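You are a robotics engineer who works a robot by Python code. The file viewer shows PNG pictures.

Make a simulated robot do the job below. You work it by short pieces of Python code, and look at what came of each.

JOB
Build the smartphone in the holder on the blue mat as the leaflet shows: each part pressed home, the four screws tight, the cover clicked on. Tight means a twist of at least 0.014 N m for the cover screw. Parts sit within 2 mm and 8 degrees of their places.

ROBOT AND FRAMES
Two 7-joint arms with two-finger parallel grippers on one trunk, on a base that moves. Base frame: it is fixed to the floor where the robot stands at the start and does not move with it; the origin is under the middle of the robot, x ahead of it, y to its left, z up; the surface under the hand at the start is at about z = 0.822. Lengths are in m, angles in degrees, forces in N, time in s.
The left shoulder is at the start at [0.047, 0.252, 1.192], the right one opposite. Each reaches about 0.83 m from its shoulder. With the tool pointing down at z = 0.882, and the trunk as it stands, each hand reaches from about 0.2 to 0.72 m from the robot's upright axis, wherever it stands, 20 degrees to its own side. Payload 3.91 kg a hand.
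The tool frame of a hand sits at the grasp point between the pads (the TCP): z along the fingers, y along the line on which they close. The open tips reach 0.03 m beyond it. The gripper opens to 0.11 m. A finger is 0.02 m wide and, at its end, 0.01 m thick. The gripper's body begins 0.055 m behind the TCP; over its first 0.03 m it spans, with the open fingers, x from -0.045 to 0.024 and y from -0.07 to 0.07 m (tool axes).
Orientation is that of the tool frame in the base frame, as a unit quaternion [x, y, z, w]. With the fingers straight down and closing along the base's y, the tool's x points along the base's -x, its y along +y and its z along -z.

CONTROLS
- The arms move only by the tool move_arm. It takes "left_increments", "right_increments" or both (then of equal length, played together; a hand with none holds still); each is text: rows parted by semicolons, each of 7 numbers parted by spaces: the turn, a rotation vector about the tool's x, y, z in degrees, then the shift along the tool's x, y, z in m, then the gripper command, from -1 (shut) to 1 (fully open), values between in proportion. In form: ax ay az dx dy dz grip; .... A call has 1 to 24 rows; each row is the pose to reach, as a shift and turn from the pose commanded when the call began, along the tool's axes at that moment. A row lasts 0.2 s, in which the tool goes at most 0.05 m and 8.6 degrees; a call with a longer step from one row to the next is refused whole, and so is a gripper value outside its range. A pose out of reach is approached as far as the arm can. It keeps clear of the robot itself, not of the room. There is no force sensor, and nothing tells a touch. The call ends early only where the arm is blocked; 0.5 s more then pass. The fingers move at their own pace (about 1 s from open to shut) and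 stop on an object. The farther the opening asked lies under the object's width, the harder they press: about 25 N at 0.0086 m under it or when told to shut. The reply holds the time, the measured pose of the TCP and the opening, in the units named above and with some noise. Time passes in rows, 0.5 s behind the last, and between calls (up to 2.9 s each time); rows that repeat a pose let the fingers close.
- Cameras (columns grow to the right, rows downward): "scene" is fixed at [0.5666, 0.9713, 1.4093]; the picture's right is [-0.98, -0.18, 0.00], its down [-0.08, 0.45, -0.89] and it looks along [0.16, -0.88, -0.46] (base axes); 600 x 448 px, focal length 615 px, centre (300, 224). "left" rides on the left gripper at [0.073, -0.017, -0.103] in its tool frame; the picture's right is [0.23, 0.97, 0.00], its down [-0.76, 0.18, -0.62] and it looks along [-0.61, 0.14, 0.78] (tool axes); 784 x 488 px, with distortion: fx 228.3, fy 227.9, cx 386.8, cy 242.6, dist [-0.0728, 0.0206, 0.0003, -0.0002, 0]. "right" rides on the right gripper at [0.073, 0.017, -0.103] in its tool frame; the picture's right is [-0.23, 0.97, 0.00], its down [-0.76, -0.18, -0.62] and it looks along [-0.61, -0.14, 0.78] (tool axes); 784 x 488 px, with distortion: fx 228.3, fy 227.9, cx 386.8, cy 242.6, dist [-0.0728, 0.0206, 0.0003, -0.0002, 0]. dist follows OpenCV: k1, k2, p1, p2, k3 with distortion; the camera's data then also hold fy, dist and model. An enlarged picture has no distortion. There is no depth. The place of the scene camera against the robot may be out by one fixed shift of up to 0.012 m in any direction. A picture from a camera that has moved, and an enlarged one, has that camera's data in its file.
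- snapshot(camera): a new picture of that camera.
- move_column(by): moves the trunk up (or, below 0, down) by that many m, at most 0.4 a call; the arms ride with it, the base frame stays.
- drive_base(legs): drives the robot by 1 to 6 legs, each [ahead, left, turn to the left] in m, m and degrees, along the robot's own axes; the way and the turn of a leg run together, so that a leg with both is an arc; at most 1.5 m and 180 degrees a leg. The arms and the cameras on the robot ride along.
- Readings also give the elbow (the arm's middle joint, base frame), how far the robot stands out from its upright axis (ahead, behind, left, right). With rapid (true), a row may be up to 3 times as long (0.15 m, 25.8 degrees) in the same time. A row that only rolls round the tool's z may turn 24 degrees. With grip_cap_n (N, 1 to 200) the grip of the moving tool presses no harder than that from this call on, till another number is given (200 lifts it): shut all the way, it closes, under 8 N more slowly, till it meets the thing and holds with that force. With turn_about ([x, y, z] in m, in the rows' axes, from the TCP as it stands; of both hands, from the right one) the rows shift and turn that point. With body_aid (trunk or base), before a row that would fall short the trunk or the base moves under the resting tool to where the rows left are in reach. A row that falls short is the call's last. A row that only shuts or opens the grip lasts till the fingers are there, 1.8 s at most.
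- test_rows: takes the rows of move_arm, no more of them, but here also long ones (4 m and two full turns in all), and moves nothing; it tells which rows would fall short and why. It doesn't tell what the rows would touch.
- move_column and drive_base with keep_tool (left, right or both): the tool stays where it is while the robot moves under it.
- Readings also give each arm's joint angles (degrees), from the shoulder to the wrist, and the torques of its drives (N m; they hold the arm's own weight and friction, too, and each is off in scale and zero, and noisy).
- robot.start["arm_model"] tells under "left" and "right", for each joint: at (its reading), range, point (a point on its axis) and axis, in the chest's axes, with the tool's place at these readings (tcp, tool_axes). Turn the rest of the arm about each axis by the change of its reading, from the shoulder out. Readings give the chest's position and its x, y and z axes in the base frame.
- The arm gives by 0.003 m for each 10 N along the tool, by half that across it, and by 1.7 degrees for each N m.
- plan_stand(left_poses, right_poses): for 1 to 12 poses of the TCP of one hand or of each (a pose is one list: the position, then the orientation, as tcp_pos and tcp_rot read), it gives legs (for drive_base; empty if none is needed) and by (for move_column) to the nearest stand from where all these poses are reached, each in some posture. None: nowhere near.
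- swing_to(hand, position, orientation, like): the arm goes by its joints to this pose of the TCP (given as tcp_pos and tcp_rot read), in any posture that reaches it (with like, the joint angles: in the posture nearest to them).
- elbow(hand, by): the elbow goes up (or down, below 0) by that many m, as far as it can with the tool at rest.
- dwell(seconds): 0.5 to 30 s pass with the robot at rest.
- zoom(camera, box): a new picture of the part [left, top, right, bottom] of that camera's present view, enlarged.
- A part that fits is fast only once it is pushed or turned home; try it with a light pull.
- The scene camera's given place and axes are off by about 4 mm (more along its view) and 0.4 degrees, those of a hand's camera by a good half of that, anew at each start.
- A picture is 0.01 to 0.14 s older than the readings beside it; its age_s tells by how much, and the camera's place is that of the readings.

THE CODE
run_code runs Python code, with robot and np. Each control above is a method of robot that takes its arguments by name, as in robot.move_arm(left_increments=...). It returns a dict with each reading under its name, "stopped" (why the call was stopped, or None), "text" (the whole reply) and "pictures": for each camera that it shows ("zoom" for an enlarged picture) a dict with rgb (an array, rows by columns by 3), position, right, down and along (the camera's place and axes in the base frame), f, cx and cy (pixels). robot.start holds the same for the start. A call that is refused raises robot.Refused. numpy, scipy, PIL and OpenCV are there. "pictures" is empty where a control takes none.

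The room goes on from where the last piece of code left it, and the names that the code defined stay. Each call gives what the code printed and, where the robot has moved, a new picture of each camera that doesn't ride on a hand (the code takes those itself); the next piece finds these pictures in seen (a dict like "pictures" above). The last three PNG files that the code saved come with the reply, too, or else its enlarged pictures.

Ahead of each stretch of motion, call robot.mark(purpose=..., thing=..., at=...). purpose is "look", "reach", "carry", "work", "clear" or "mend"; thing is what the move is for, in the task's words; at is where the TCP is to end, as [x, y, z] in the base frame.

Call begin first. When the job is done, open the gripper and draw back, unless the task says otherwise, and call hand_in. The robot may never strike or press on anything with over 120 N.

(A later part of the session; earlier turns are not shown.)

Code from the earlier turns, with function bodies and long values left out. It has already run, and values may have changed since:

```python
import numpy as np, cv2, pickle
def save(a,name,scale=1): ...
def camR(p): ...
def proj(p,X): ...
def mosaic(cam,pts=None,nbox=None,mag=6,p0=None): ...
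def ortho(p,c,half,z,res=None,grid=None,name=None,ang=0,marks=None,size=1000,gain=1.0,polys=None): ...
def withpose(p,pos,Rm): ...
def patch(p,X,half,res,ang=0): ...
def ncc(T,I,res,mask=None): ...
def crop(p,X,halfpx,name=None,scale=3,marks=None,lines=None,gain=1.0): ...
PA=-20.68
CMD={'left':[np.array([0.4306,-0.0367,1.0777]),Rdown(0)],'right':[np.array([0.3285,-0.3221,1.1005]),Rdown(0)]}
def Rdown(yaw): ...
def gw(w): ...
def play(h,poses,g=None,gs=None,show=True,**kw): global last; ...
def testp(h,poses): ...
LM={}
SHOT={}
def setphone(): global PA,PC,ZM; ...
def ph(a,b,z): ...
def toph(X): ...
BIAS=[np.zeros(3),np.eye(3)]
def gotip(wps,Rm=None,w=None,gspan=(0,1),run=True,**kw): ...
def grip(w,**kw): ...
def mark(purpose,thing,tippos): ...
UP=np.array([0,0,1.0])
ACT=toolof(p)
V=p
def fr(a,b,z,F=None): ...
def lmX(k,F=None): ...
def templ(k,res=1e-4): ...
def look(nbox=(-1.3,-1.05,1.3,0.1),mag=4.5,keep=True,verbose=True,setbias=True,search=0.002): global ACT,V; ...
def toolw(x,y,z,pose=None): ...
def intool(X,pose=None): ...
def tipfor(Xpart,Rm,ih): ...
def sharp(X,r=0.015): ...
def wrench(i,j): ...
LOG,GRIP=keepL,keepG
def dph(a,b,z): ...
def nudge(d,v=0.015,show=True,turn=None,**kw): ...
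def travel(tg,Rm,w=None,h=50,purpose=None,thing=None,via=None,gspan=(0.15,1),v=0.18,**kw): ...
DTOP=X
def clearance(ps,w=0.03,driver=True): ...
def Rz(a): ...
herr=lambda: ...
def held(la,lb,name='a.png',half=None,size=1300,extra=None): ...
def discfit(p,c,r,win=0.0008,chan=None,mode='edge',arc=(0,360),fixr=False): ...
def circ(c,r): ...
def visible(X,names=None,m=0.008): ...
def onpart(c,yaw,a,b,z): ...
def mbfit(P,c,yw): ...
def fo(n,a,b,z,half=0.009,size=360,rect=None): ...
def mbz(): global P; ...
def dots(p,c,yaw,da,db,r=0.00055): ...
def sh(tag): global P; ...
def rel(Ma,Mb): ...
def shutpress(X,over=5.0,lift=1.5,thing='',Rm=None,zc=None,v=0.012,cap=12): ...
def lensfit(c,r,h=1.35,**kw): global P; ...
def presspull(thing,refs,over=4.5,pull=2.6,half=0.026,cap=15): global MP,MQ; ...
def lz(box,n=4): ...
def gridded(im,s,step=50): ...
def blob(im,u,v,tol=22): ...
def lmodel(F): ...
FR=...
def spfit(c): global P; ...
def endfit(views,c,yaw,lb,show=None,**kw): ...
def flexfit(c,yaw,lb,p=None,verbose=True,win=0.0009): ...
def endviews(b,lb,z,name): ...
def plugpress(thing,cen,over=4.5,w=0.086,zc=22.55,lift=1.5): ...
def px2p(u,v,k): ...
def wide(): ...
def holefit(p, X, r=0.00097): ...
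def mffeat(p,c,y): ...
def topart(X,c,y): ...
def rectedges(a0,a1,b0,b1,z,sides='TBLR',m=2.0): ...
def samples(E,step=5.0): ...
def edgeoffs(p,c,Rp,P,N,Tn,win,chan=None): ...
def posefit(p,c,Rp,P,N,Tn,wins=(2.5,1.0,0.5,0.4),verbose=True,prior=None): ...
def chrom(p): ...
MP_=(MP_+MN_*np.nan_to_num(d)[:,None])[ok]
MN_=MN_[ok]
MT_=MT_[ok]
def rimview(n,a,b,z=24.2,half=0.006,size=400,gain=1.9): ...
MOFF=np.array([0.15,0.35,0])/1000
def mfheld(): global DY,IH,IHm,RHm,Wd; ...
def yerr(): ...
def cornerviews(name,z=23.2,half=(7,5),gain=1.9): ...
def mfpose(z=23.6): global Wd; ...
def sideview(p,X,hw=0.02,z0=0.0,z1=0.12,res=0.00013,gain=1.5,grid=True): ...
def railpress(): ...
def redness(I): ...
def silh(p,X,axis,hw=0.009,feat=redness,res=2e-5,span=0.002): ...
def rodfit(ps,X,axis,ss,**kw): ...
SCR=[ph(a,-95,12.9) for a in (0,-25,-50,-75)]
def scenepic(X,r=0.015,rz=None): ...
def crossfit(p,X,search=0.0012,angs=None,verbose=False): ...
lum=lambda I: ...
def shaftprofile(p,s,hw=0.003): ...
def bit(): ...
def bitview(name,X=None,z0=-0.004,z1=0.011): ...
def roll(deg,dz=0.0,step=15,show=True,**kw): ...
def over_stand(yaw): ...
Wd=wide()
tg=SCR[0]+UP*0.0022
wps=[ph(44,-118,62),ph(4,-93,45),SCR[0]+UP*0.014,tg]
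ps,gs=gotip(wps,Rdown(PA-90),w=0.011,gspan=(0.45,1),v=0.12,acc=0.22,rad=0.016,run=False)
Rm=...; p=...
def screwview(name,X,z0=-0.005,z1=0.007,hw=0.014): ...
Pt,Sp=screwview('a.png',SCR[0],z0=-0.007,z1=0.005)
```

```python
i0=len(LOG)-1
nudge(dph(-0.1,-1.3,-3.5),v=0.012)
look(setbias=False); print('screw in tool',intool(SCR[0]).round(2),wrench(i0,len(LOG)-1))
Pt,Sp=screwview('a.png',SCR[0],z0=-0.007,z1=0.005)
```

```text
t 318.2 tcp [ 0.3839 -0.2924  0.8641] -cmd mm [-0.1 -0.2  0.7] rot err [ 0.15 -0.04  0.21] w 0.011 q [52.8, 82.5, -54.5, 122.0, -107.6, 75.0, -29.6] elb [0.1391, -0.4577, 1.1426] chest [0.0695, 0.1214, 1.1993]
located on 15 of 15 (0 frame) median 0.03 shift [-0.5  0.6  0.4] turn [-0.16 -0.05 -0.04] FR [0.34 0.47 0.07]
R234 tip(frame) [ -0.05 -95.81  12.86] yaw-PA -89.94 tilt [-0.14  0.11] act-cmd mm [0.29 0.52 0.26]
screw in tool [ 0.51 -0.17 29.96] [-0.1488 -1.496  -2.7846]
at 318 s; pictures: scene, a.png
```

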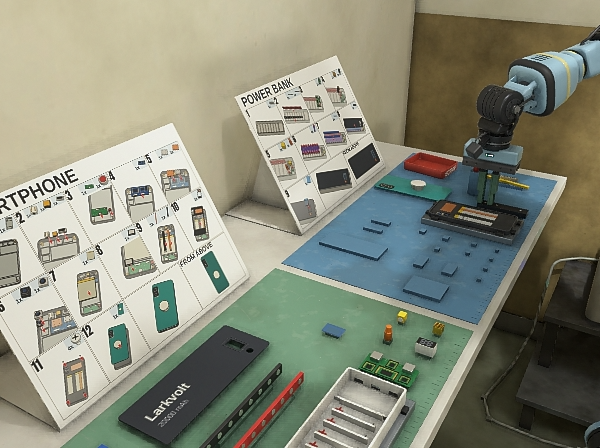

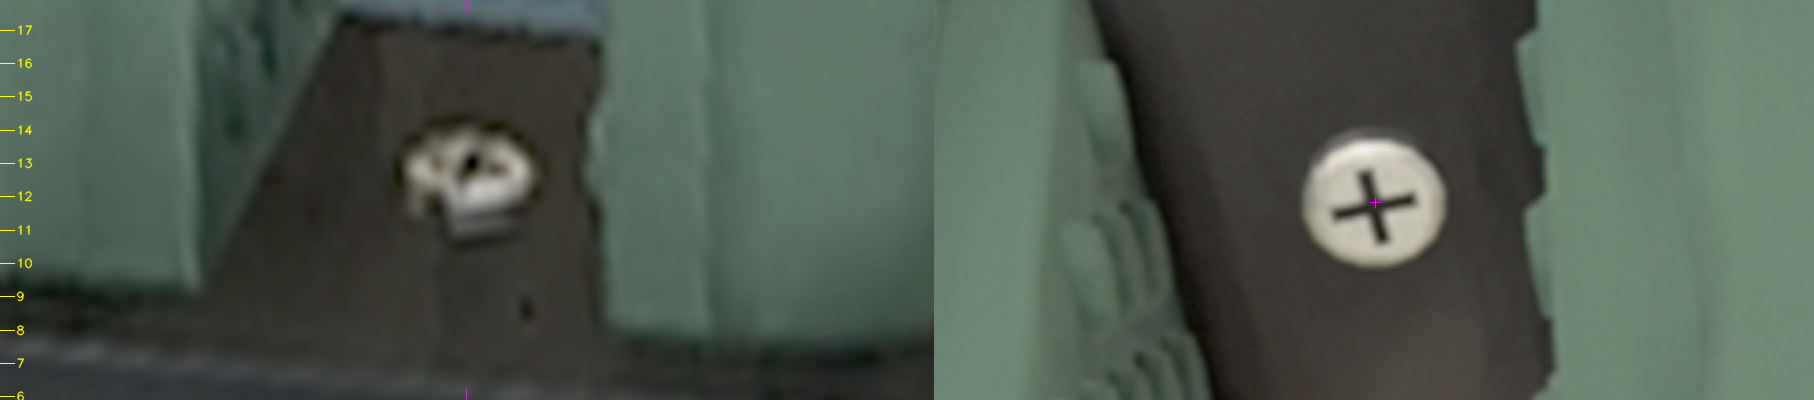

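```python
p,Rm=CMD['right']
play('right',[(p,Rm)]*2,gs=[gw(0.0024)]*2,grip_cap_n=200)
look(setbias=False); print('screw in tool',intool(SCR[0]).round(2))
Pt,Sp=screwview('a.png',SCR[0],z0=-0.007,z1=0.005)
```

```text
t 319.0 tcp [ 0.384  -0.2925  0.8641] -cmd mm [-0.  -0.3  0.7] rot err [ 0.22 -0.14  0.31] w 0.0032 q [52.8, 82.5, -54.5, 122.0, -107.7, 74.9, -29.6] elb [0.1391, -0.4577, 1.1426] chest [0.0695, 0.1213, 1.1993]
located on 13 of 13 (0 frame) median 0.03 shift [-0.4  0.4  0.4] turn [-0.08 -0.01 -0.02] FR [0.34 0.47 0.07]
R235 tip(frame) [  0.11 -95.9   12.73] yaw-PA -89.92 tilt [-0.06  0.06] act-cmd mm [0.38 0.34 0.13]
screw in tool [ 0.59 -0.33 29.83]
at 319 s; pictures: scene, a.png
```

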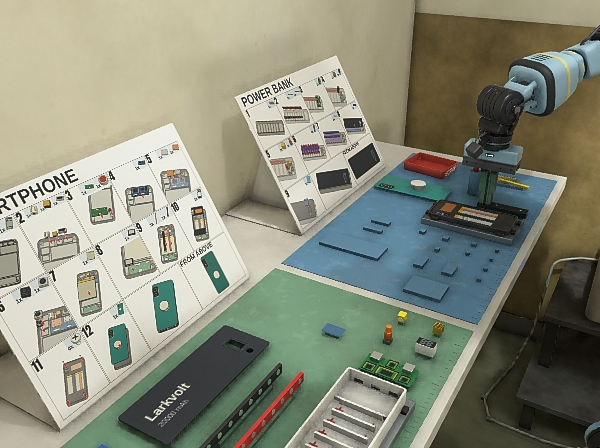

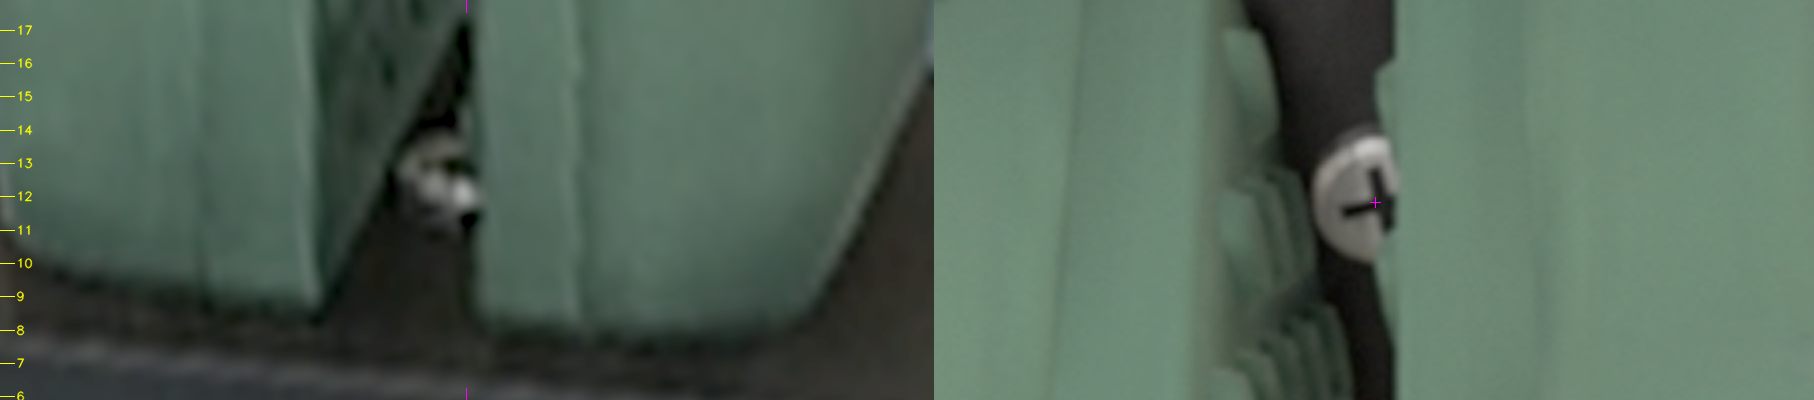

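```python
mark('carry','screw',fr(76.5,31.5,27))
IHs=intool(SCR[0]); IHs[1]=0
nudge(UP*0.008,v=0.015)
look()
Pt,Sp=screwview('a.png',toolw(*IHs),z0=-0.011,z1=0.004)
```

```text
t 320.3 tcp [ 0.3836 -0.2925  0.8698] -cmd mm [-0.4 -0.3 -1.6] rot err [ 0.15 -0.04  0.31] w 0.0032 q [53.2, 83.0, -54.0, 122.6, -106.8, 75.6, -29.7] elb [0.14, -0.4571, 1.146] chest [0.0696, 0.1211, 1.1992]
located on 16 of 16 (0 frame) median 0.05 shift [-0.5 -0.5  0.2] turn [-0.07 -0.04  0.  ] FR [0.34 0.47 0.07]
R236 tip(frame) [ -0.34 -96.45  19.23] yaw-PA -89.95 tilt [-0.1   0.17] act-cmd mm [-0.17  0.   -1.37]
at 320 s; pictures: scene, a.png
```

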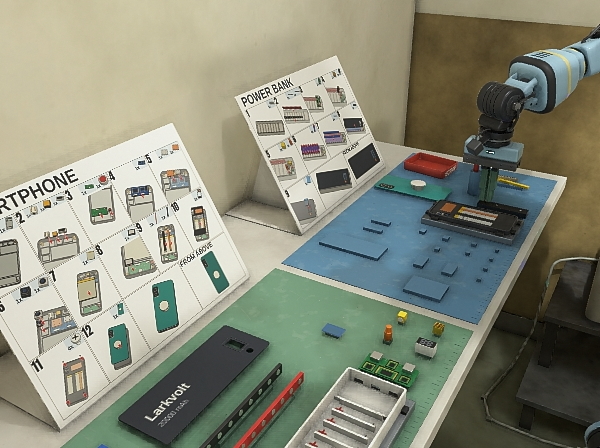

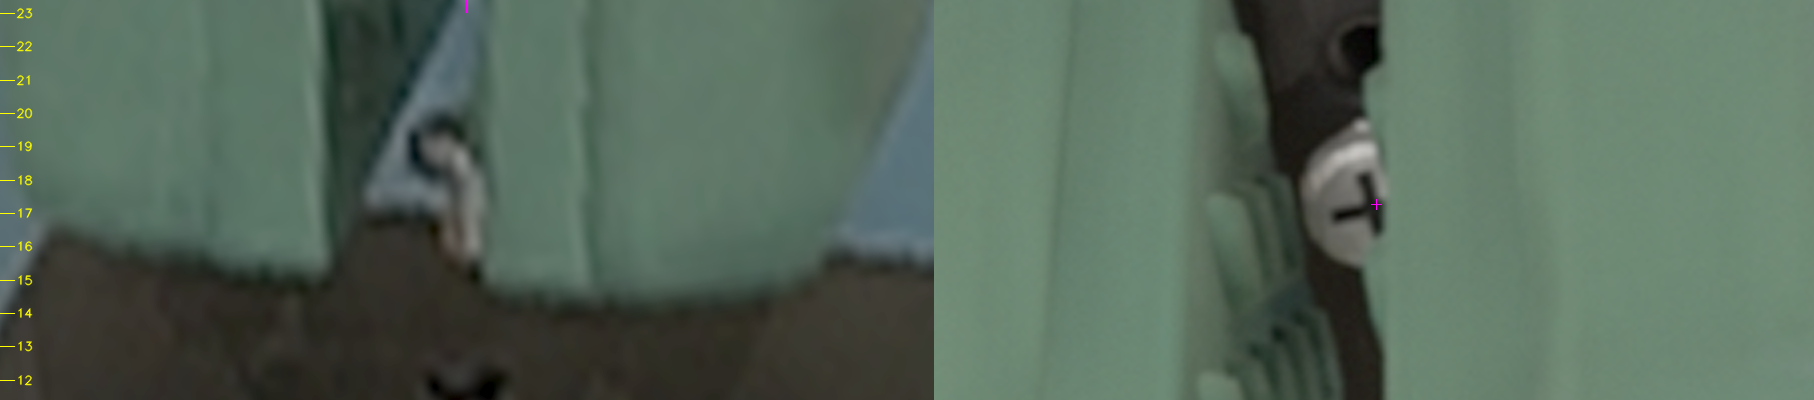

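```python
def screwlines(c,ax,L=2.6,hh=0.95):
    e1=np.cross(ax,[0,1,0]); e1/=np.linalg.norm(e1); e2=np.cross(ax,e1); t=np.linspace(0,2*np.pi,40)[:,None]
    ring=lambda r,s: c+ax*s/1000+(e1*np.cos(t)+e2*np.sin(t))*r/1000
    return [ring(2.0,0.15),ring(2.0,hh),ring(0.8,hh+L)]
Xs_=toolw(*IHs)
a=crop(Pt,Xs_,(30,30),None,scale=12,gain=1.6)['vis']
b=crop(Pt,Xs_,(30,30),None,scale=12,gain=1.6,lines=screwlines(Xs_,ACT[1][:,2]),marks=[Xs_])['vis']
save(np.hstack([a,b]),'a.png')
a=crop(Sp,Xs_-UP*0.0015,(15,15),None,scale=24,gain=1.6)['vis']
b=crop(Sp,Xs_-UP*0.0015,(15,15),None,scale=24,gain=1.6,lines=screwlines(Xs_,ACT[1][:,2]),marks=[Xs_])['vis']
save(np.hstack([a,b]),'b.png'); print(IHs)
```

```text
[ 0.5921  0.     29.8311]
at 320 s; pictures: a.png, b.png
```

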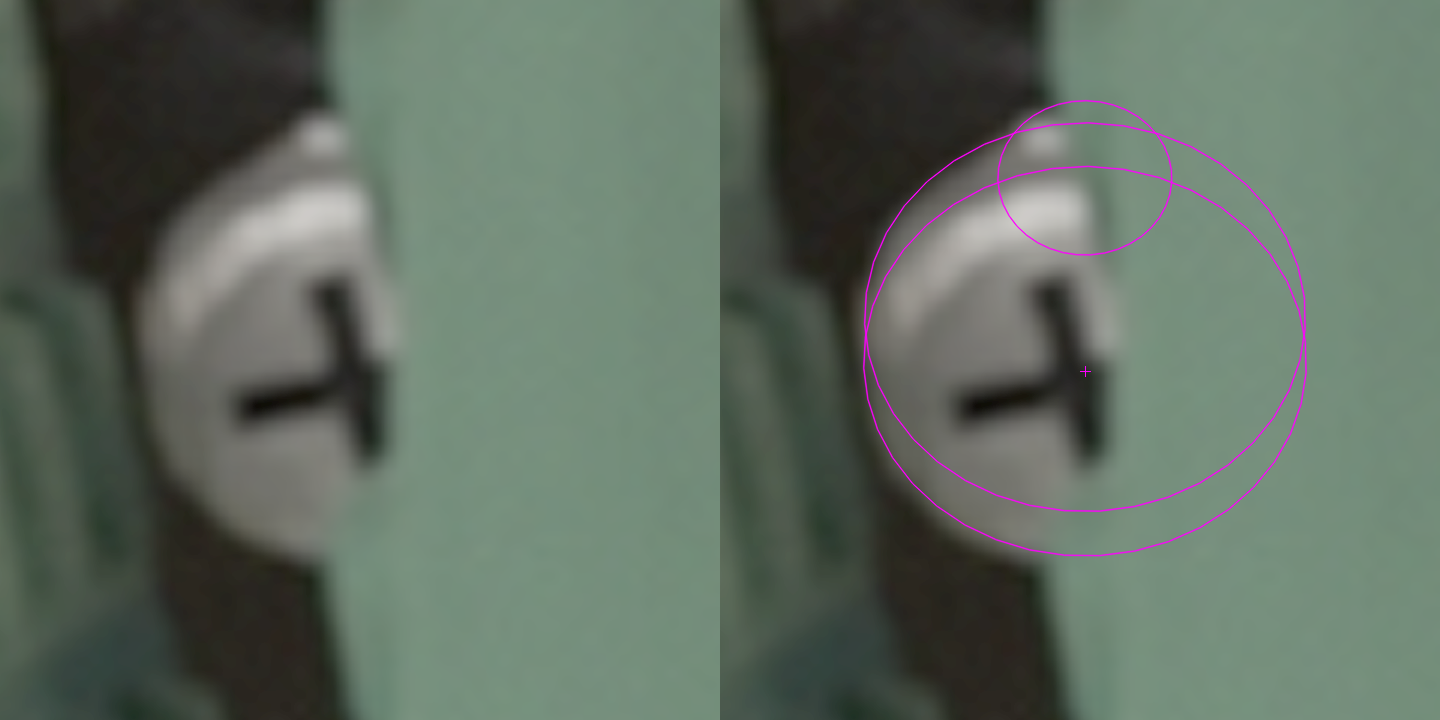

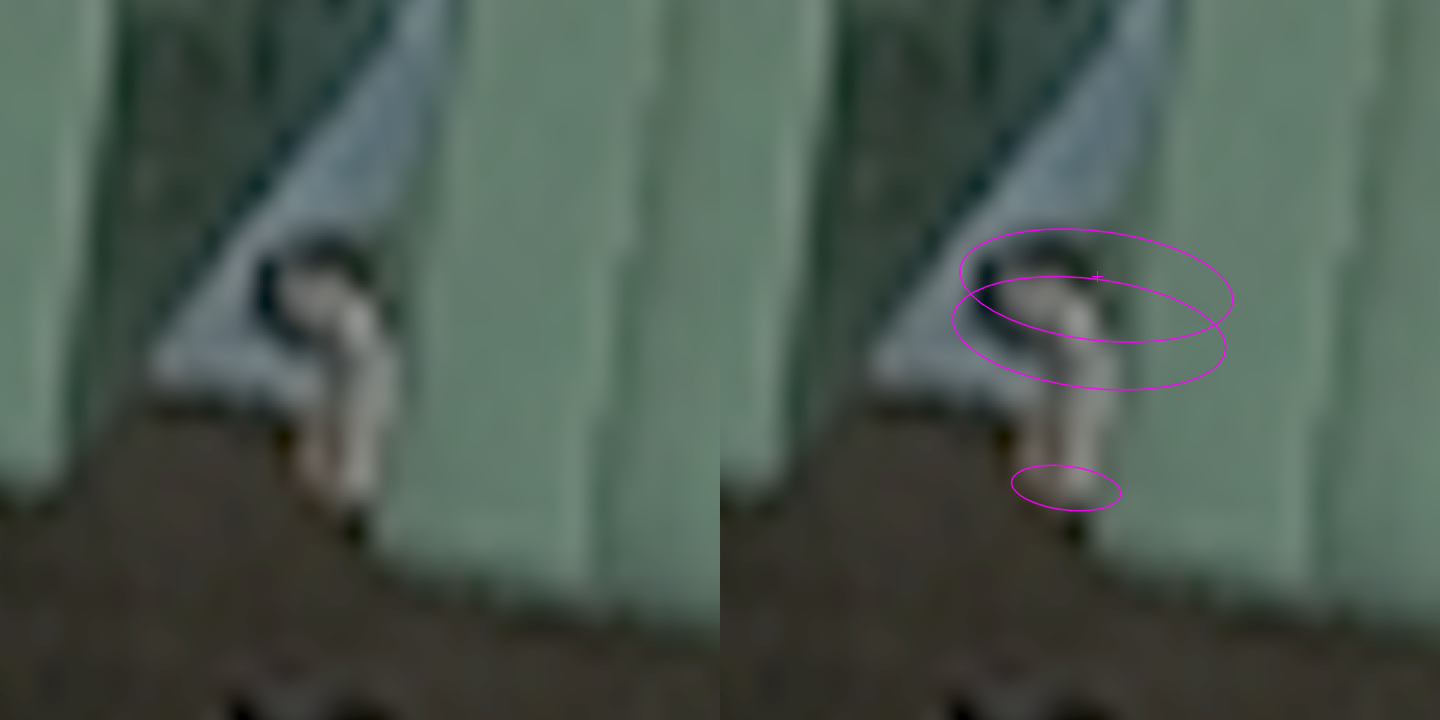

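```python
BOSS={}
ims=[]
for k,(a,b) in dict(TL=(76.5,31.5),TR=(76.5,-31.5),BL=(-76.5,31.5),BR=(-76.5,-31.5)).items():
    out=[]
    for s in list(SHOT)[4:]:
        p=SHOT[s]['p']
        if 'FR' not in p or int(s[1:])>193 or int(s[1:])<100: continue
        F=p['FR']; X=fr(a,b,22.4,F); c=(X-p['position'])@camR(p); u,v=proj(p,X); H,W=p['rgb'].shape[:2]
        if c[2]<0.05 or not(40<u<W-40 and 40<v<H-40): continue
        d=X-p['position']
        if np.hypot(d[0],d[1])>0.075: continue
        I,_=patch(p,X,0.002,1e-4); I=I.astype(float)
        if (I[...,0]-I[...,2]).mean()<45: continue
        try: f=discfit(p,X,0.0009,win=0.0005)
        except Exception: continue
        if f[2]>0.04 or not 0.0007<f[1]<0.0011: continue
        A_,B_,_=toph(f[0]); t=np.radians(F[2]); A_-=F[0]; B_-=F[1]; out.append((A_*np.cos(t)+B_*np.sin(t),-A_*np.sin(t)+B_*np.cos(t),f[1]*1e3))
    out=np.array(out)
    if len(out): BOSS[k]=np.median(out,0); print(k,len(out),BOSS[k].round(2),out.std(0).round(2))
    else: print(k,'none')
```

```text
TL 18 [76.56 31.51  0.94] [0.04 0.07 0.01]
TR none
BL 8 [-76.41  31.54   0.94] [0.03 0.02 0.  ]
BR none
at 320 s; pictures: none, as the robot has not moved
```

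```python
HOLE=dict(TL=(76.56,31.51),TR=(76.57,-31.48),BL=(-76.42,31.53),BR=(-76.42,-31.47))
IH=np.array([0.6,-0.05,33.35]); DY=90
TGT=(76.5,31.46); ZT=24.0
Rm=Rdown(PA-90)
tg=tipfor(fr(*TGT,ZT+0.6),Rm,IH)
BIAS[0]=np.array([0.3,0.0,-0.4])/1000
ps,gs=travel(tg,Rm,h=42,v=0.16,run=False); print(clearance(ps,0.004))
travel(tg,Rm,h=42,v=0.16)
look(); print(herr(),list(V['allobs']))
def holeview(name,k):
    X=fr(*HOLE[k],23.0); Pt=sharp(X,0.014); Sp=scenepic(X,0.014,0.012); ax=ACT[1][:,2]; top=toolw(*IH)-ax*0.0035
    L=screwlines(top,ax,2.55)+[circ(X,0.001)]
    a=crop(Sp,X+UP*0.002,(26,22),None,scale=13,gain=1.7)['vis']; b=crop(Pt,X+UP*0.002,(44,44),None,scale=6.5,gain=1.6)['vis']; c=crop(Pt,X+UP*0.002,(44,44),None,scale=6.5,gain=1.6,lines=L)['vis']
    save(np.hstack([a,b,c]),name); return Pt,Sp
Pt,Sp=holeview('a.png','TL')
```

```text
(np.float64(7.6), 0, 0)
t 322.5 tcp [ 0.5007 -0.2012  0.8785] -cmd mm [ 0.4 -1.  -0.6] rot err [0.05 0.13 0.36] w 0.0032 q [68.2, 54.7, -55.7, 105.3, -112.7, 93.8, -26.7] elb [0.255, -0.3882, 1.0625] chest [0.0693, 0.1199, 1.1996]
located on 17 of 20 (1 frame) median 0.06 shift [ 0.3  0.8 -0.6] turn [ 0.02 -0.11 -0.03] FR [0.34 0.47 0.07]
R237 tip(frame) [77.06 30.78 27.28] yaw-PA -89.93 tilt [-0.02  0.21] act-cmd mm [ 0.86 -0.24 -1.07]
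[-0.4941  0.0841  0.0745] ['m13', 'm14', 'm15', 'm16', 'm23', 'm28', 'm34', 'm35', 'm42', 'm43', 'm44', 'm45', 'm48', 'm69', 'm74', 'm75', 'm83', 'r50', 'n0', 'camBlens']
at 322 s; pictures: scene, a.png
```

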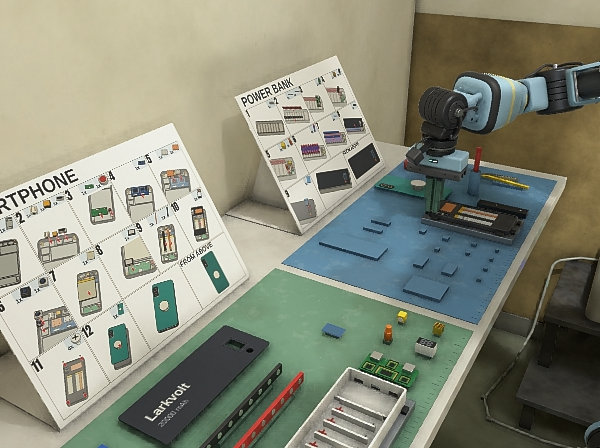

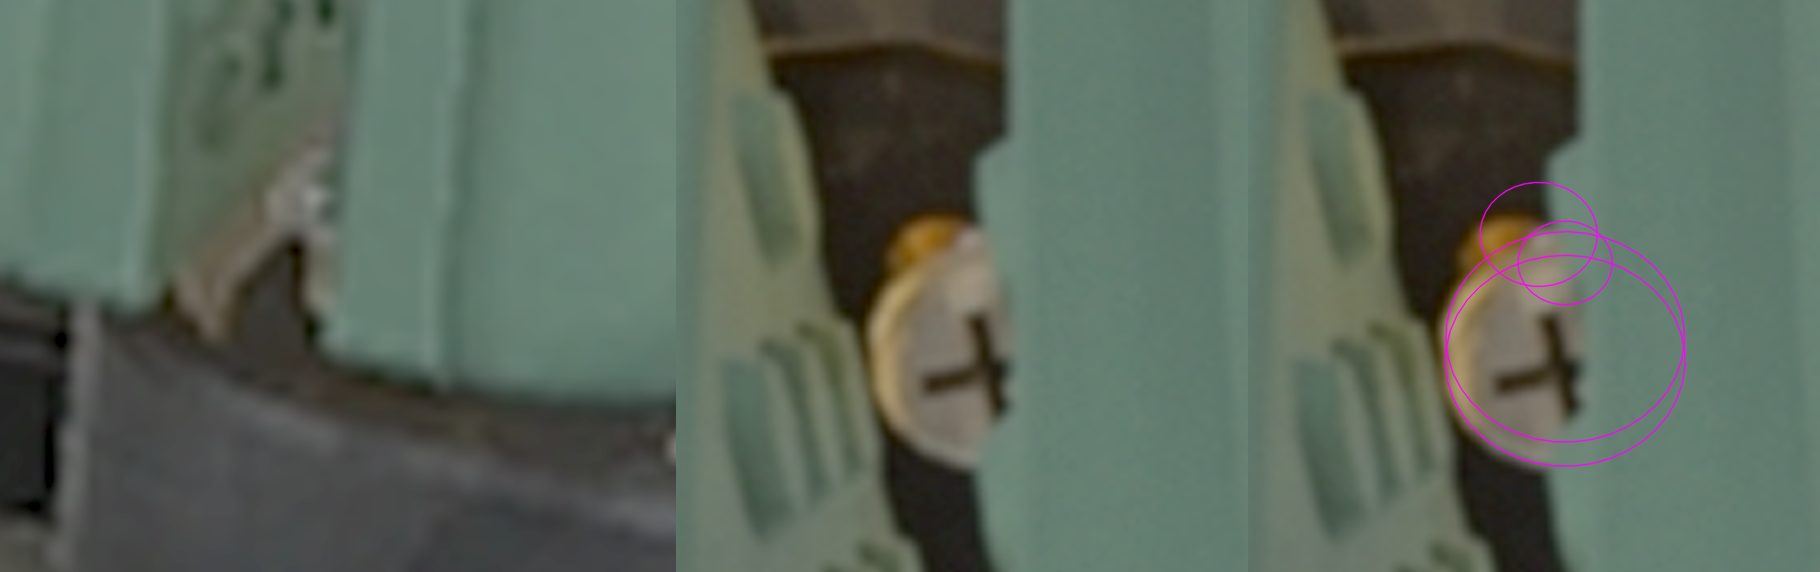

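```python
m=mosaic('right',nbox=[-1.65,-1.05,0.9,0.3],mag=5); Wd=withpose(m,V['position'],camR(V))
Rf=Rz(PA+FR[2]); c0=fr(-0.07,-0.29,22.98)-Rf@MOFF
d,st=edgeoffs(Wd,c0,Rz(PA+0.02+0.12),MP_[:38],MN_[:38],MT_[:38],0.8); print(d.round(2))
for k in ['camBlens','txL','txLi','txV','txch','txRe']:
    l=LM[k]; I,ok=patch(Wd,lmX(k),l['half']+0.001,1e-4); d,s=ncc(templ(k),I,1e-4); print(k,ok,round(s,2),(toph(lmX(k)+d)-toph(lmX(k))).round(2))
save(ortho(Wd,fr(0,0,23),(0.092,0.05),ZM+0.023,size=1100,ang=PA+FR[2],gain=1.5),'a.png')
X=fr(*HOLE['TL'],23.0); save(ortho(Pt,X,0.004,X[2],size=640,ang=PA,gain=1.9,grid=0.001),'b.png')
```

```text
[-0.08   nan  0.2   0.16  0.1   0.62  0.68   nan  0.46   nan  0.54  0.3   0.6  -0.12   nan  0.78 -0.02  0.18  0.58  0.12 -0.4    nan  0.4   0.24   nan -0.06
   nan   nan -0.12 -0.12   nan   nan   nan -0.16 -0.16   nan   nan   nan]
camBlens True 0.82 [-0.09 -0.1   0.  ]
txL True 0.84 [-0.08 -0.08  0.  ]
txLi True 0.88 [-0.09 -0.07  0.  ]
txV True 0.97 [-0.11 -0.05  0.  ]
txch True 0.71 [-0.1  -0.06  0.  ]
txRe True 0.67 [-0.1  -0.07  0.  ]
at 322 s; pictures: a.png, b.png
```

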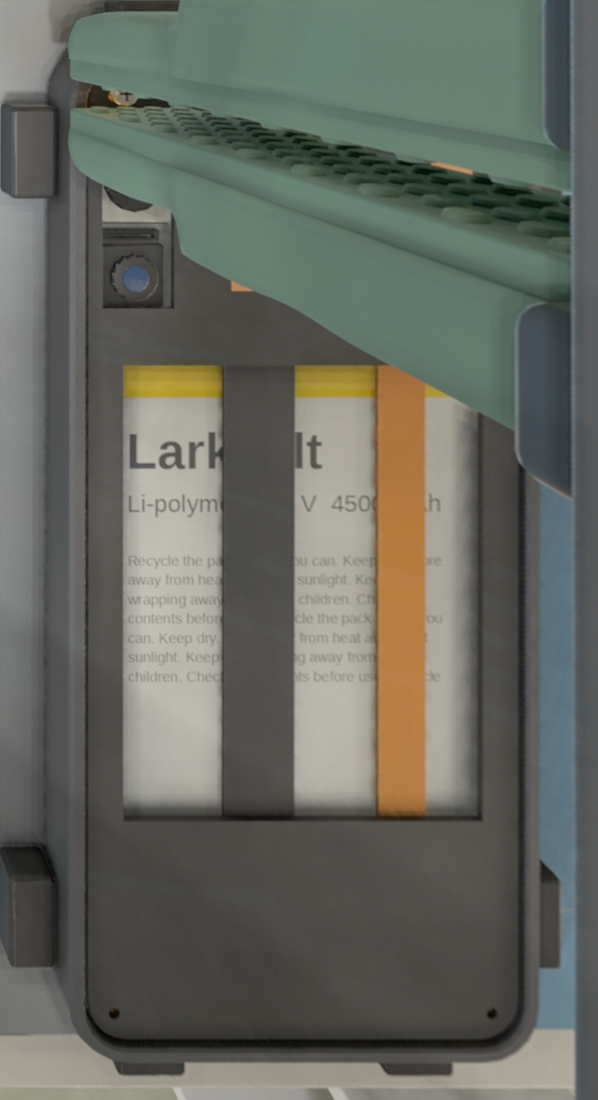

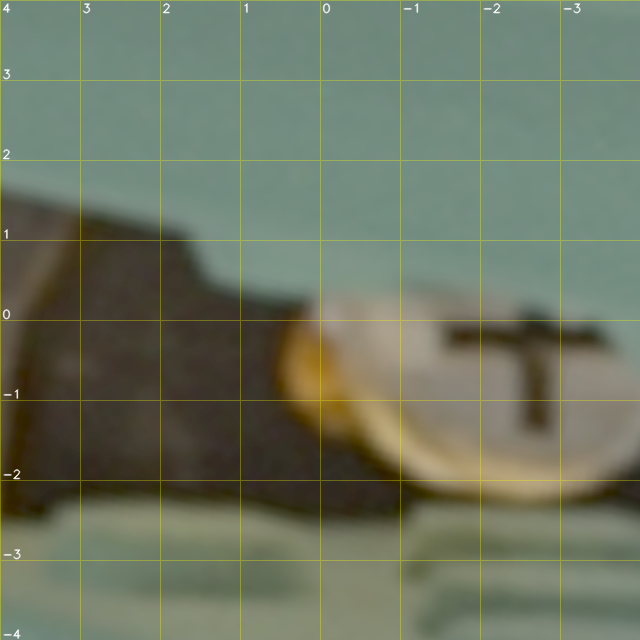

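```python
TGT=(76.26,31.25); ZT=23.7
e=herr(); print(e)
nudge(dph(e[0]*0.7,e[1]*0.5,0),show=False)
look(); print(herr())
Pt,Sp=holeview('a.png','TL')
```

```text
[-0.7341 -0.1259 -0.2255]
located on 18 of 20 (1 frame) median 0.04 shift [-0.5 -0.6 -0.5] turn [ 0.01 -0.06  0.04] FR [0.34 0.47 0.07]
R238 tip(frame) [76.3  30.38 27.16] yaw-PA -89.92 tilt [-0.05  0.14] act-cmd mm [ 0.48 -0.46 -1.19]
[ 0.017   0.2744 -0.1095]
at 323 s; pictures: scene, a.png
```

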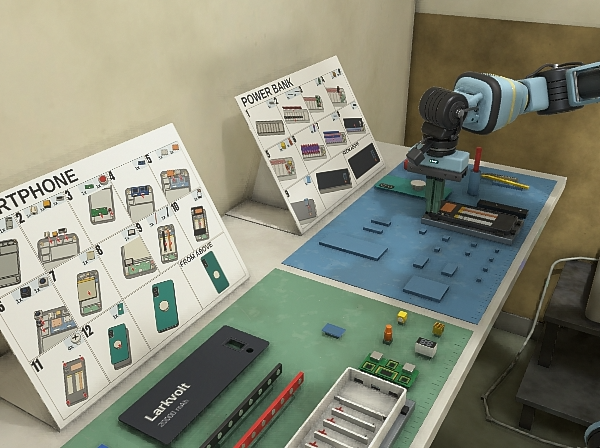

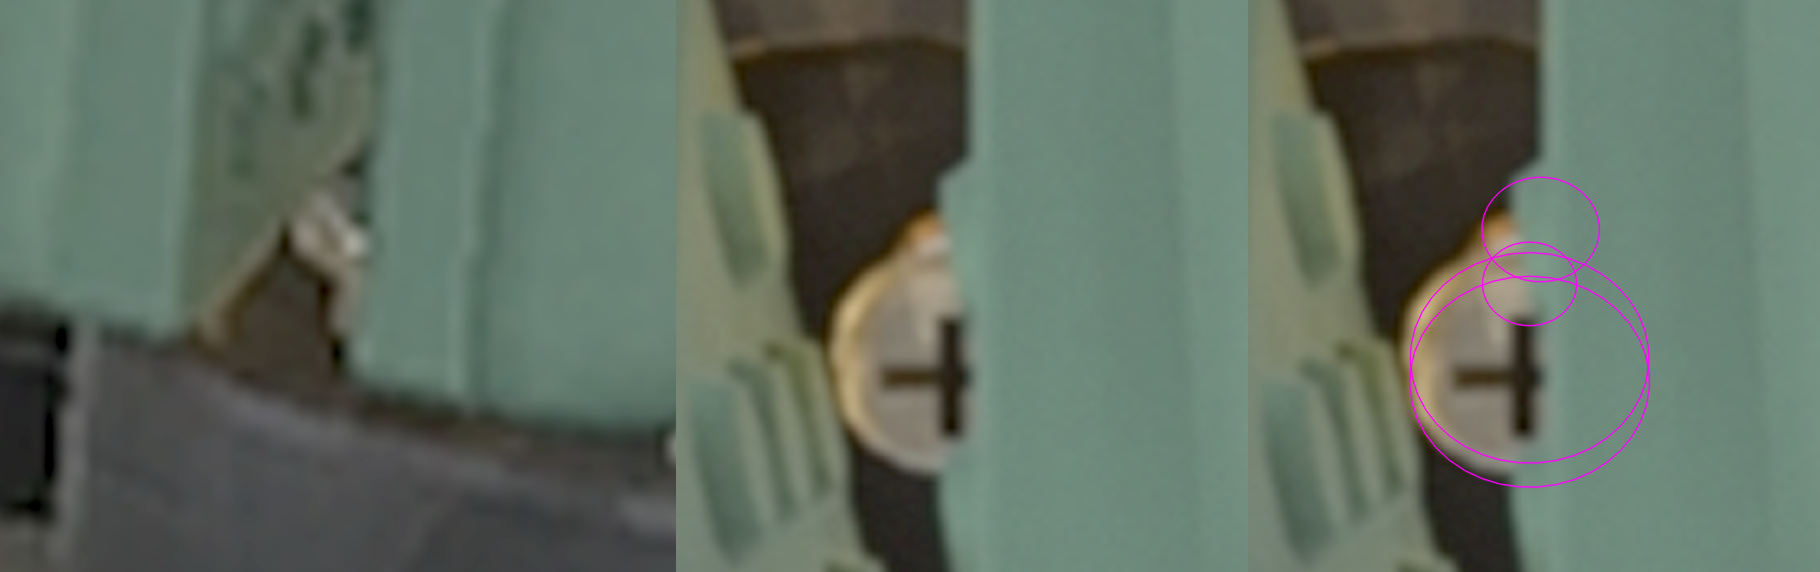

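```python
i0=len(LOG)-1
nudge(dph(0.1,0.2,-1.4),v=0.008,show=False)
look(setbias=False); print(herr(),wrench(i0,len(LOG)-1),last['right_width'])
Pt,Sp=holeview('a.png','TL')
```

```text
located on 17 of 20 (1 frame) median 0.06 shift [ 0.  -0.4  0.2] turn [ 0.03 -0.13  0.  ] FR [0.34 0.47 0.07]
R239 tip(frame) [76.51 31.39 25.65] yaw-PA -89.95 tilt [-0.07  0.17] act-cmd mm [ 0.88  0.27 -1.3 ]
[-0.1932 -0.7301  1.3964] [ 0.2233 -0.4458  0.5916] 0.0034
at 324 s; pictures: scene, a.png
```

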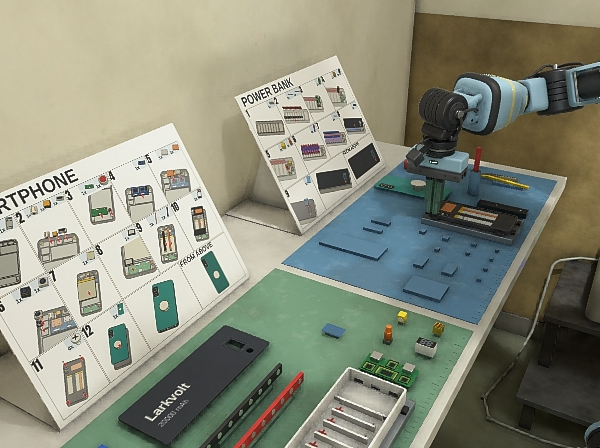

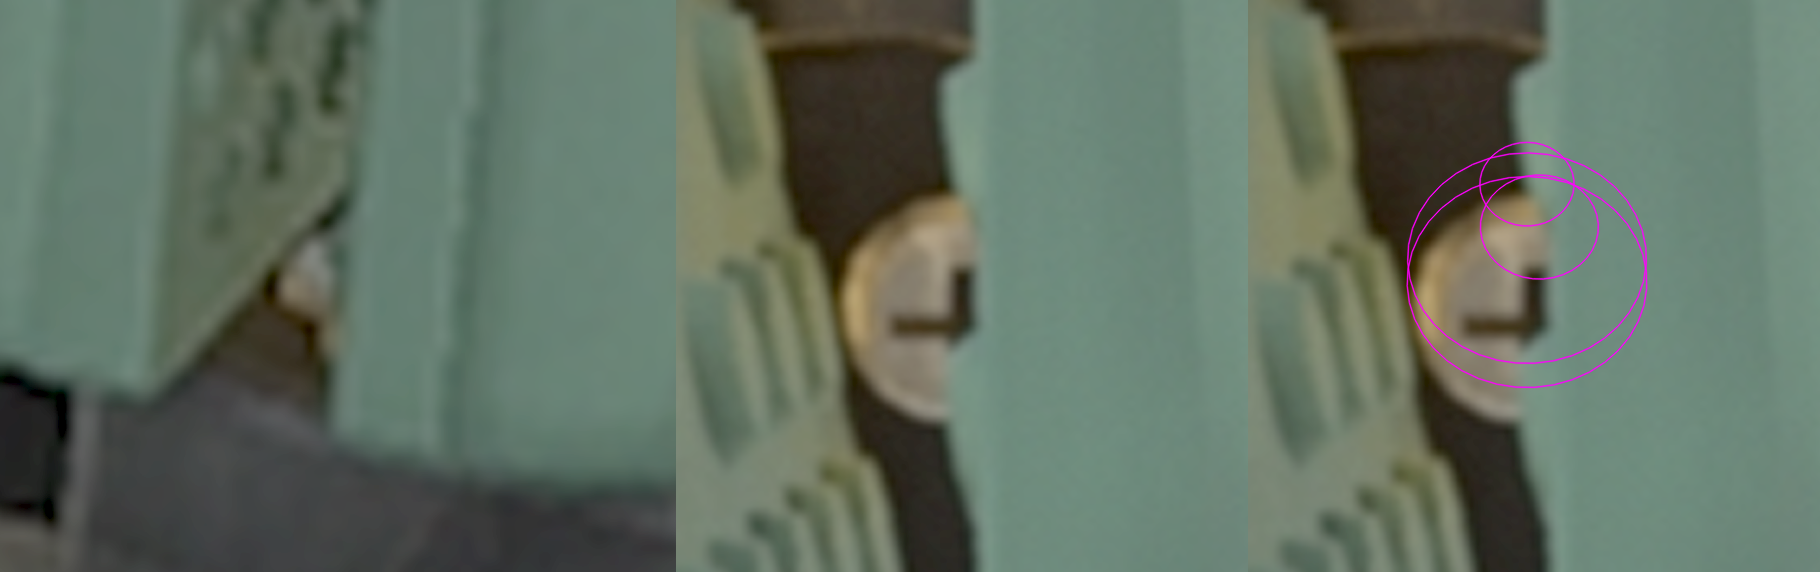

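```python
mark('clear','screw',fr(76.5,31.5,25.7))
grip(0.011)
look()
def headfit(k,z0=25.5,verbose=True):
    "height of a screw's head over its boss from the hand camera (it stands on the boss's axis), and its cross's angle"
    X=fr(*HOLE[k],z0); Pt=sharp(X,0.008); c,an,s=crossfit(Pt,X,search=0.0018)
    d=c-Pt['position']; h=d[:2]/np.linalg.norm(d[:2]); along=(c-X)[:2]@h; side=(c-X)[:2]@[-h[1],h[0]]
    z=z0+along*1000*abs(d[2])/np.linalg.norm(d[:2])
    if verbose: print(k,'head z %.2f'%z,'side %.2f'%(side*1000),'angle',an,'score %.2f'%s)
    return z,an,Pt
z,an,Pt=headfit('TL')
X=fr(*HOLE['TL'],24); Sp=scenepic(X,0.012,0.012)
save(np.hstack([sideview(Sp,X,hw=0.008,z0=0.019,z1=0.031,res=0.00002)[:600],crop(Pt,X,(50,50),None,scale=6,gain=1.6)['vis']]),'a.png')
```

```text
t 324.2 tcp [ 0.5012 -0.1994  0.8773] -cmd mm [ 1.3  0.5 -0.4] rot err [ 0.15  0.2  -0.15] w 0.0114 q [68.0, 54.7, -55.8, 105.4, -112.9, 93.7, -26.0] elb [0.2554, -0.3899, 1.0598] chest [0.0694, 0.1199, 1.1996]
located on 19 of 20 (1 frame) median 0.04 shift [-1.1  0.5 -0.8] turn [ 0.05 -0.04 -0.02] FR [0.34 0.47 0.07]
R240 tip(frame) [76.58 31.17 25.77] yaw-PA -90.44 tilt [-0.06  0.15] act-cmd mm [ 0.85  0.04 -1.18]
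TL head z 26.44 side -0.17 angle 76.5 score 0.99
at 324 s; pictures: scene, a.png
```

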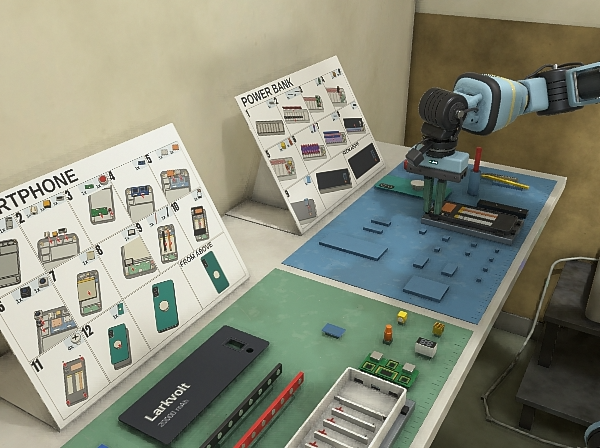

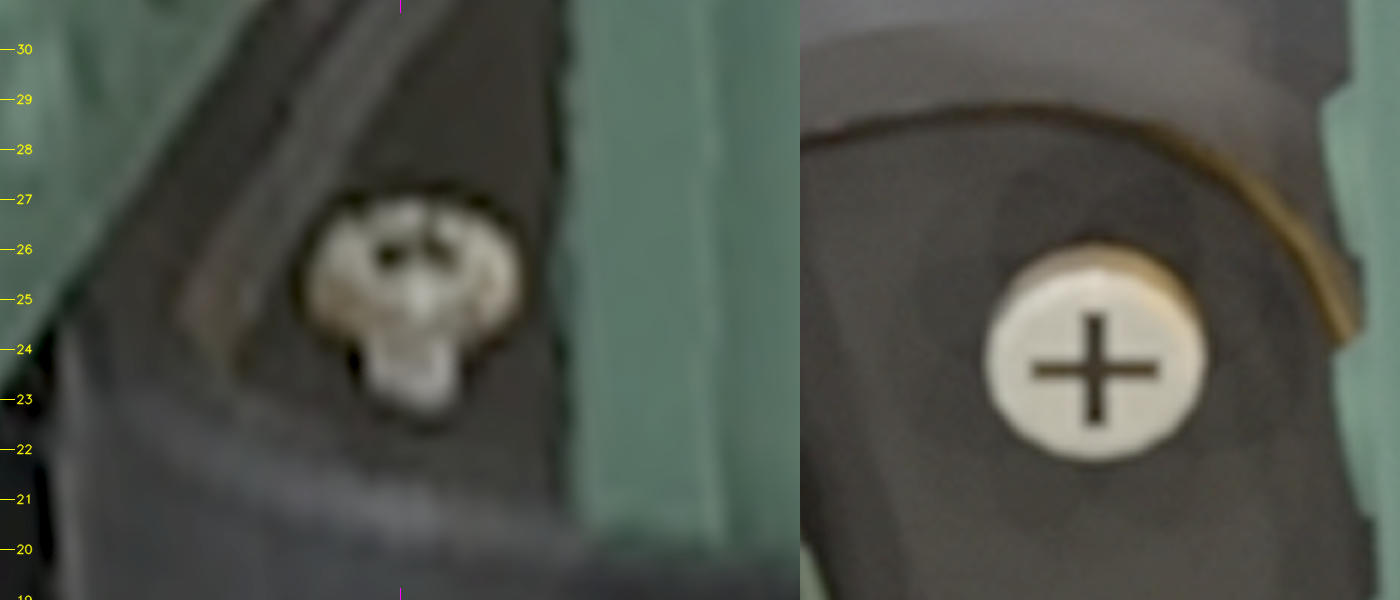

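```python
def toscrew(i,bias=(0.2,0.6,-0.6)):
    tg=SCR[i]+UP*(-0.0007); BIAS[0]=np.array(bias)/1000
    travel(tg,Rdown(PA-90),w=0.011,h=42,purpose='reach',thing='screw',v=0.16,rad=0.016)
    look(setbias=False)
    Pt=sharp(SCR[i],0.008); SCR[i]=crossfit(Pt,SCR[i],verbose=True)[0]
    print('screw in tool',intool(SCR[i]).round(2))
def pinch(i):
    global IH
    p,Rm=CMD['right']; play('right',[(p,Rm)]*2,gs=[gw(0.0024)]*2,show=False)
    look(setbias=False); t=intool(SCR[i]); IH=np.array([t[0],-0.05,t[2]+3.5]); print('w',last['right_width'],'IH',IH.round(2))
toscrew(1)
Pt,Sp=screwview('a.png',SCR[1],z0=-0.007,z1=0.005)
```

```text
t 326.6 tcp [ 0.3619 -0.2841  0.8642] -cmd mm [ 1.4 -1.1  0.6] rot err [-0.11  0.22 -0.18] w 0.0114 q [50.5, 85.0, -55.1, 126.7, -109.2, 73.0, -26.1] elb [0.1295, -0.4597, 1.153] chest [0.0692, 0.1199, 1.1996]
located on 16 of 17 (0 frame) median 0.05 shift [-1.  -0.3 -1.8] turn [-0.13 -0.02 -0.07] FR [0.34 0.47 0.07]
R241 tip(frame) [-24.23 -95.55  12.63] yaw-PA -89.98 tilt [-0.19  0.07] act-cmd mm [ 1.19  0.15 -0.17]
cross at [-24.94 -95.    12.9 ] angle 0.0 score 0.99
screw in tool [ 0.1  -1.16 29.73]
at 327 s; pictures: scene, a.png
```

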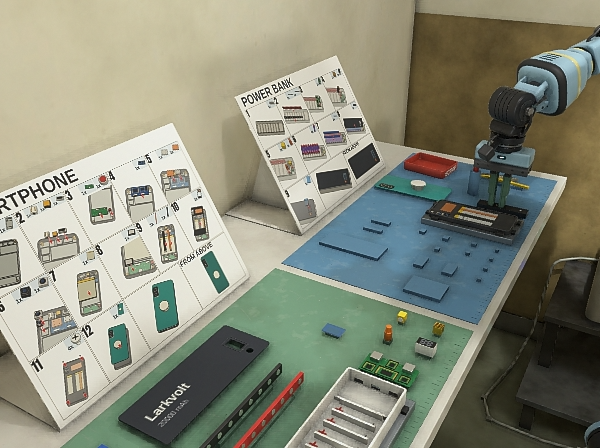

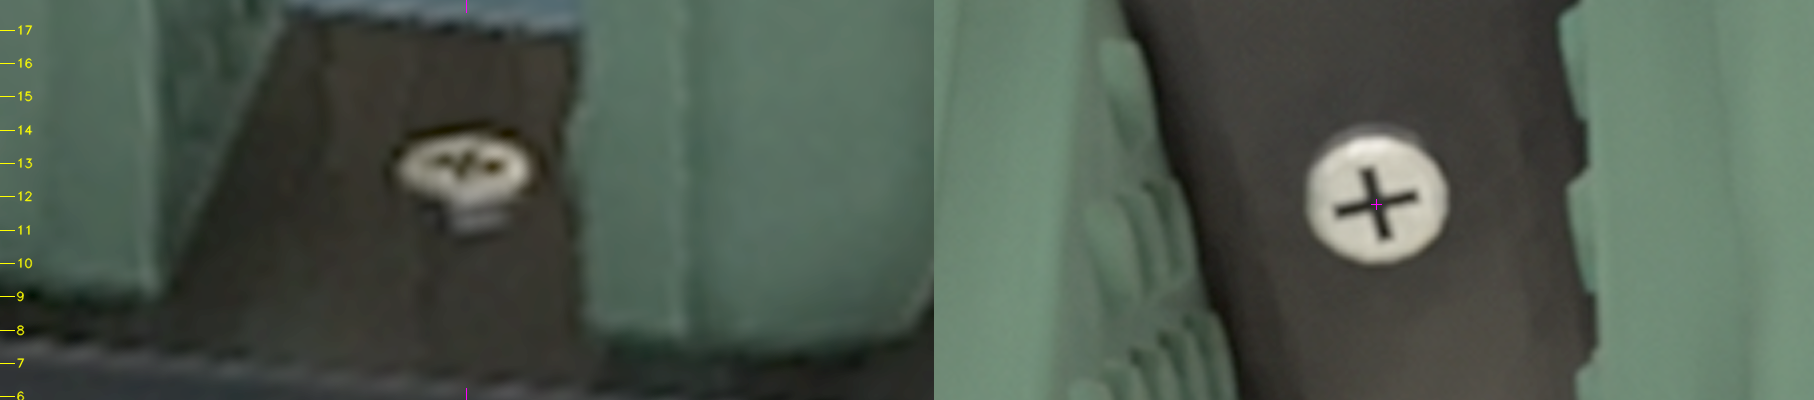

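```python
def pinch(i,gain=0.85):
    global IH
    t=intool(SCR[i]); d=ACT[1][:,1]*t[1]/1000*gain*(abs(t[1])>0.35)
    p,Rm=CMD['right']; play('right',[(p+d,Rm)]*3,gs=[GRIP['right'],gw(0.0024),gw(0.0024)],show=False) if d.any() else play('right',[(p,Rm)]*2,gs=[gw(0.0024)]*2,show=False)
    look(setbias=False); t=intool(SCR[i]); IH=np.array([t[0],-0.05,t[2]+3.5]); print('w',last['right_width'],'screw in tool',t.round(2))
pinch(1)
Pt,Sp=screwview('a.png',SCR[1],z0=-0.007,z1=0.005)
```

```text
located on 15 of 16 (0 frame) median 0.05 shift [-0.8  0.1 -0.6] turn [-0.08 -0.01  0.01] FR [0.34 0.47 0.07]
R242 tip(frame) [-25.55 -94.93  12.73] yaw-PA -89.94 tilt [-0.16  0.04] act-cmd mm [ 1.08  0.82 -0.07]
w 0.0024 screw in tool [-0.52  0.15 29.83]
at 328 s; pictures: scene, a.png
```

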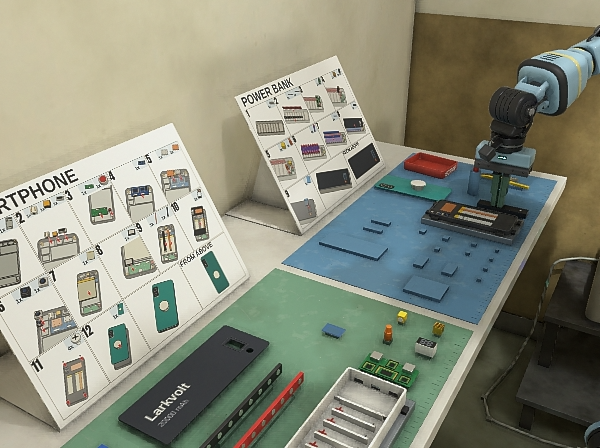

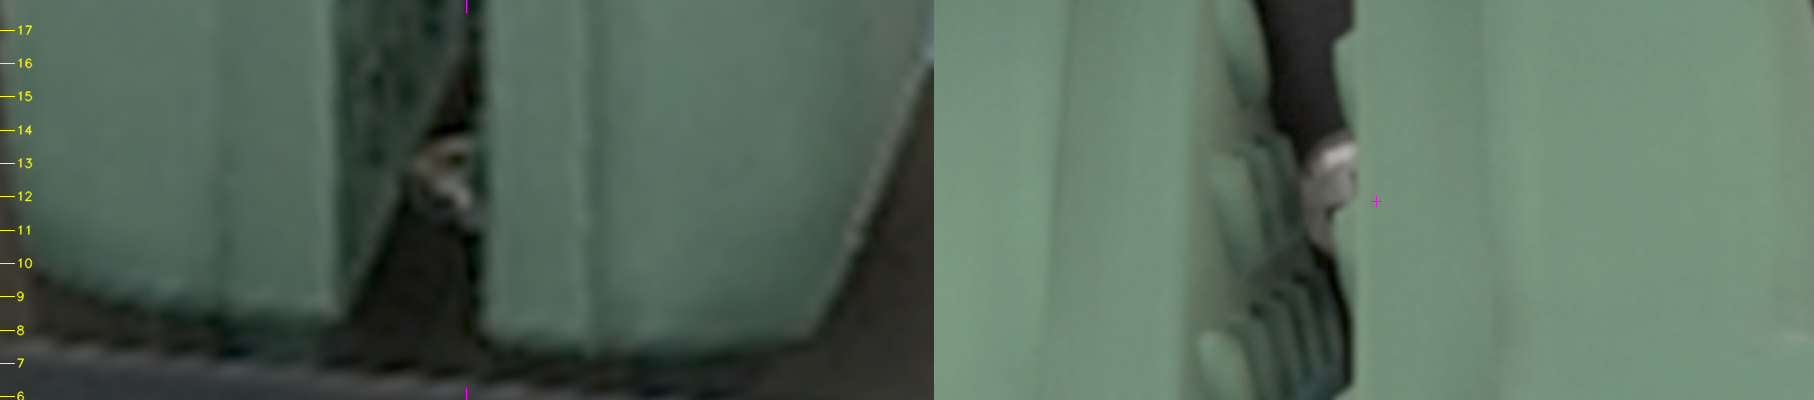

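```python
r=robot.dwell(seconds=0.5); print(r['right_width'],r['right_tcp_pos'])
look(setbias=False)
Pt,Sp=screwview('a.png',SCR[1],z0=-0.007,z1=0.005)
print([ (l['r']['clock'],l['r']['right_width']) for l in LOG[-10:]])
```

```text
0.0032 [0.3604, -0.2814, 0.8647]
located on 15 of 16 (0 frame) median 0.05 shift [-0.8  0.1 -0.6] turn [-0.09 -0.    0.01] FR [0.34 0.47 0.07]
R243 tip(frame) [-25.56 -94.92  12.73] yaw-PA -89.93 tilt [-0.17  0.04] act-cmd mm [ 1.08  0.85 -0.07]
[(317.3, 0.011), (318.2, 0.011), (319.0, 0.0032), (320.3, 0.0032), (322.5, 0.0032), (322.8, 0.0032), (323.7, 0.0034), (324.2, 0.0114), (326.6, 0.0114), (328.2, 0.0024)]
at 329 s; pictures: scene, a.png
```

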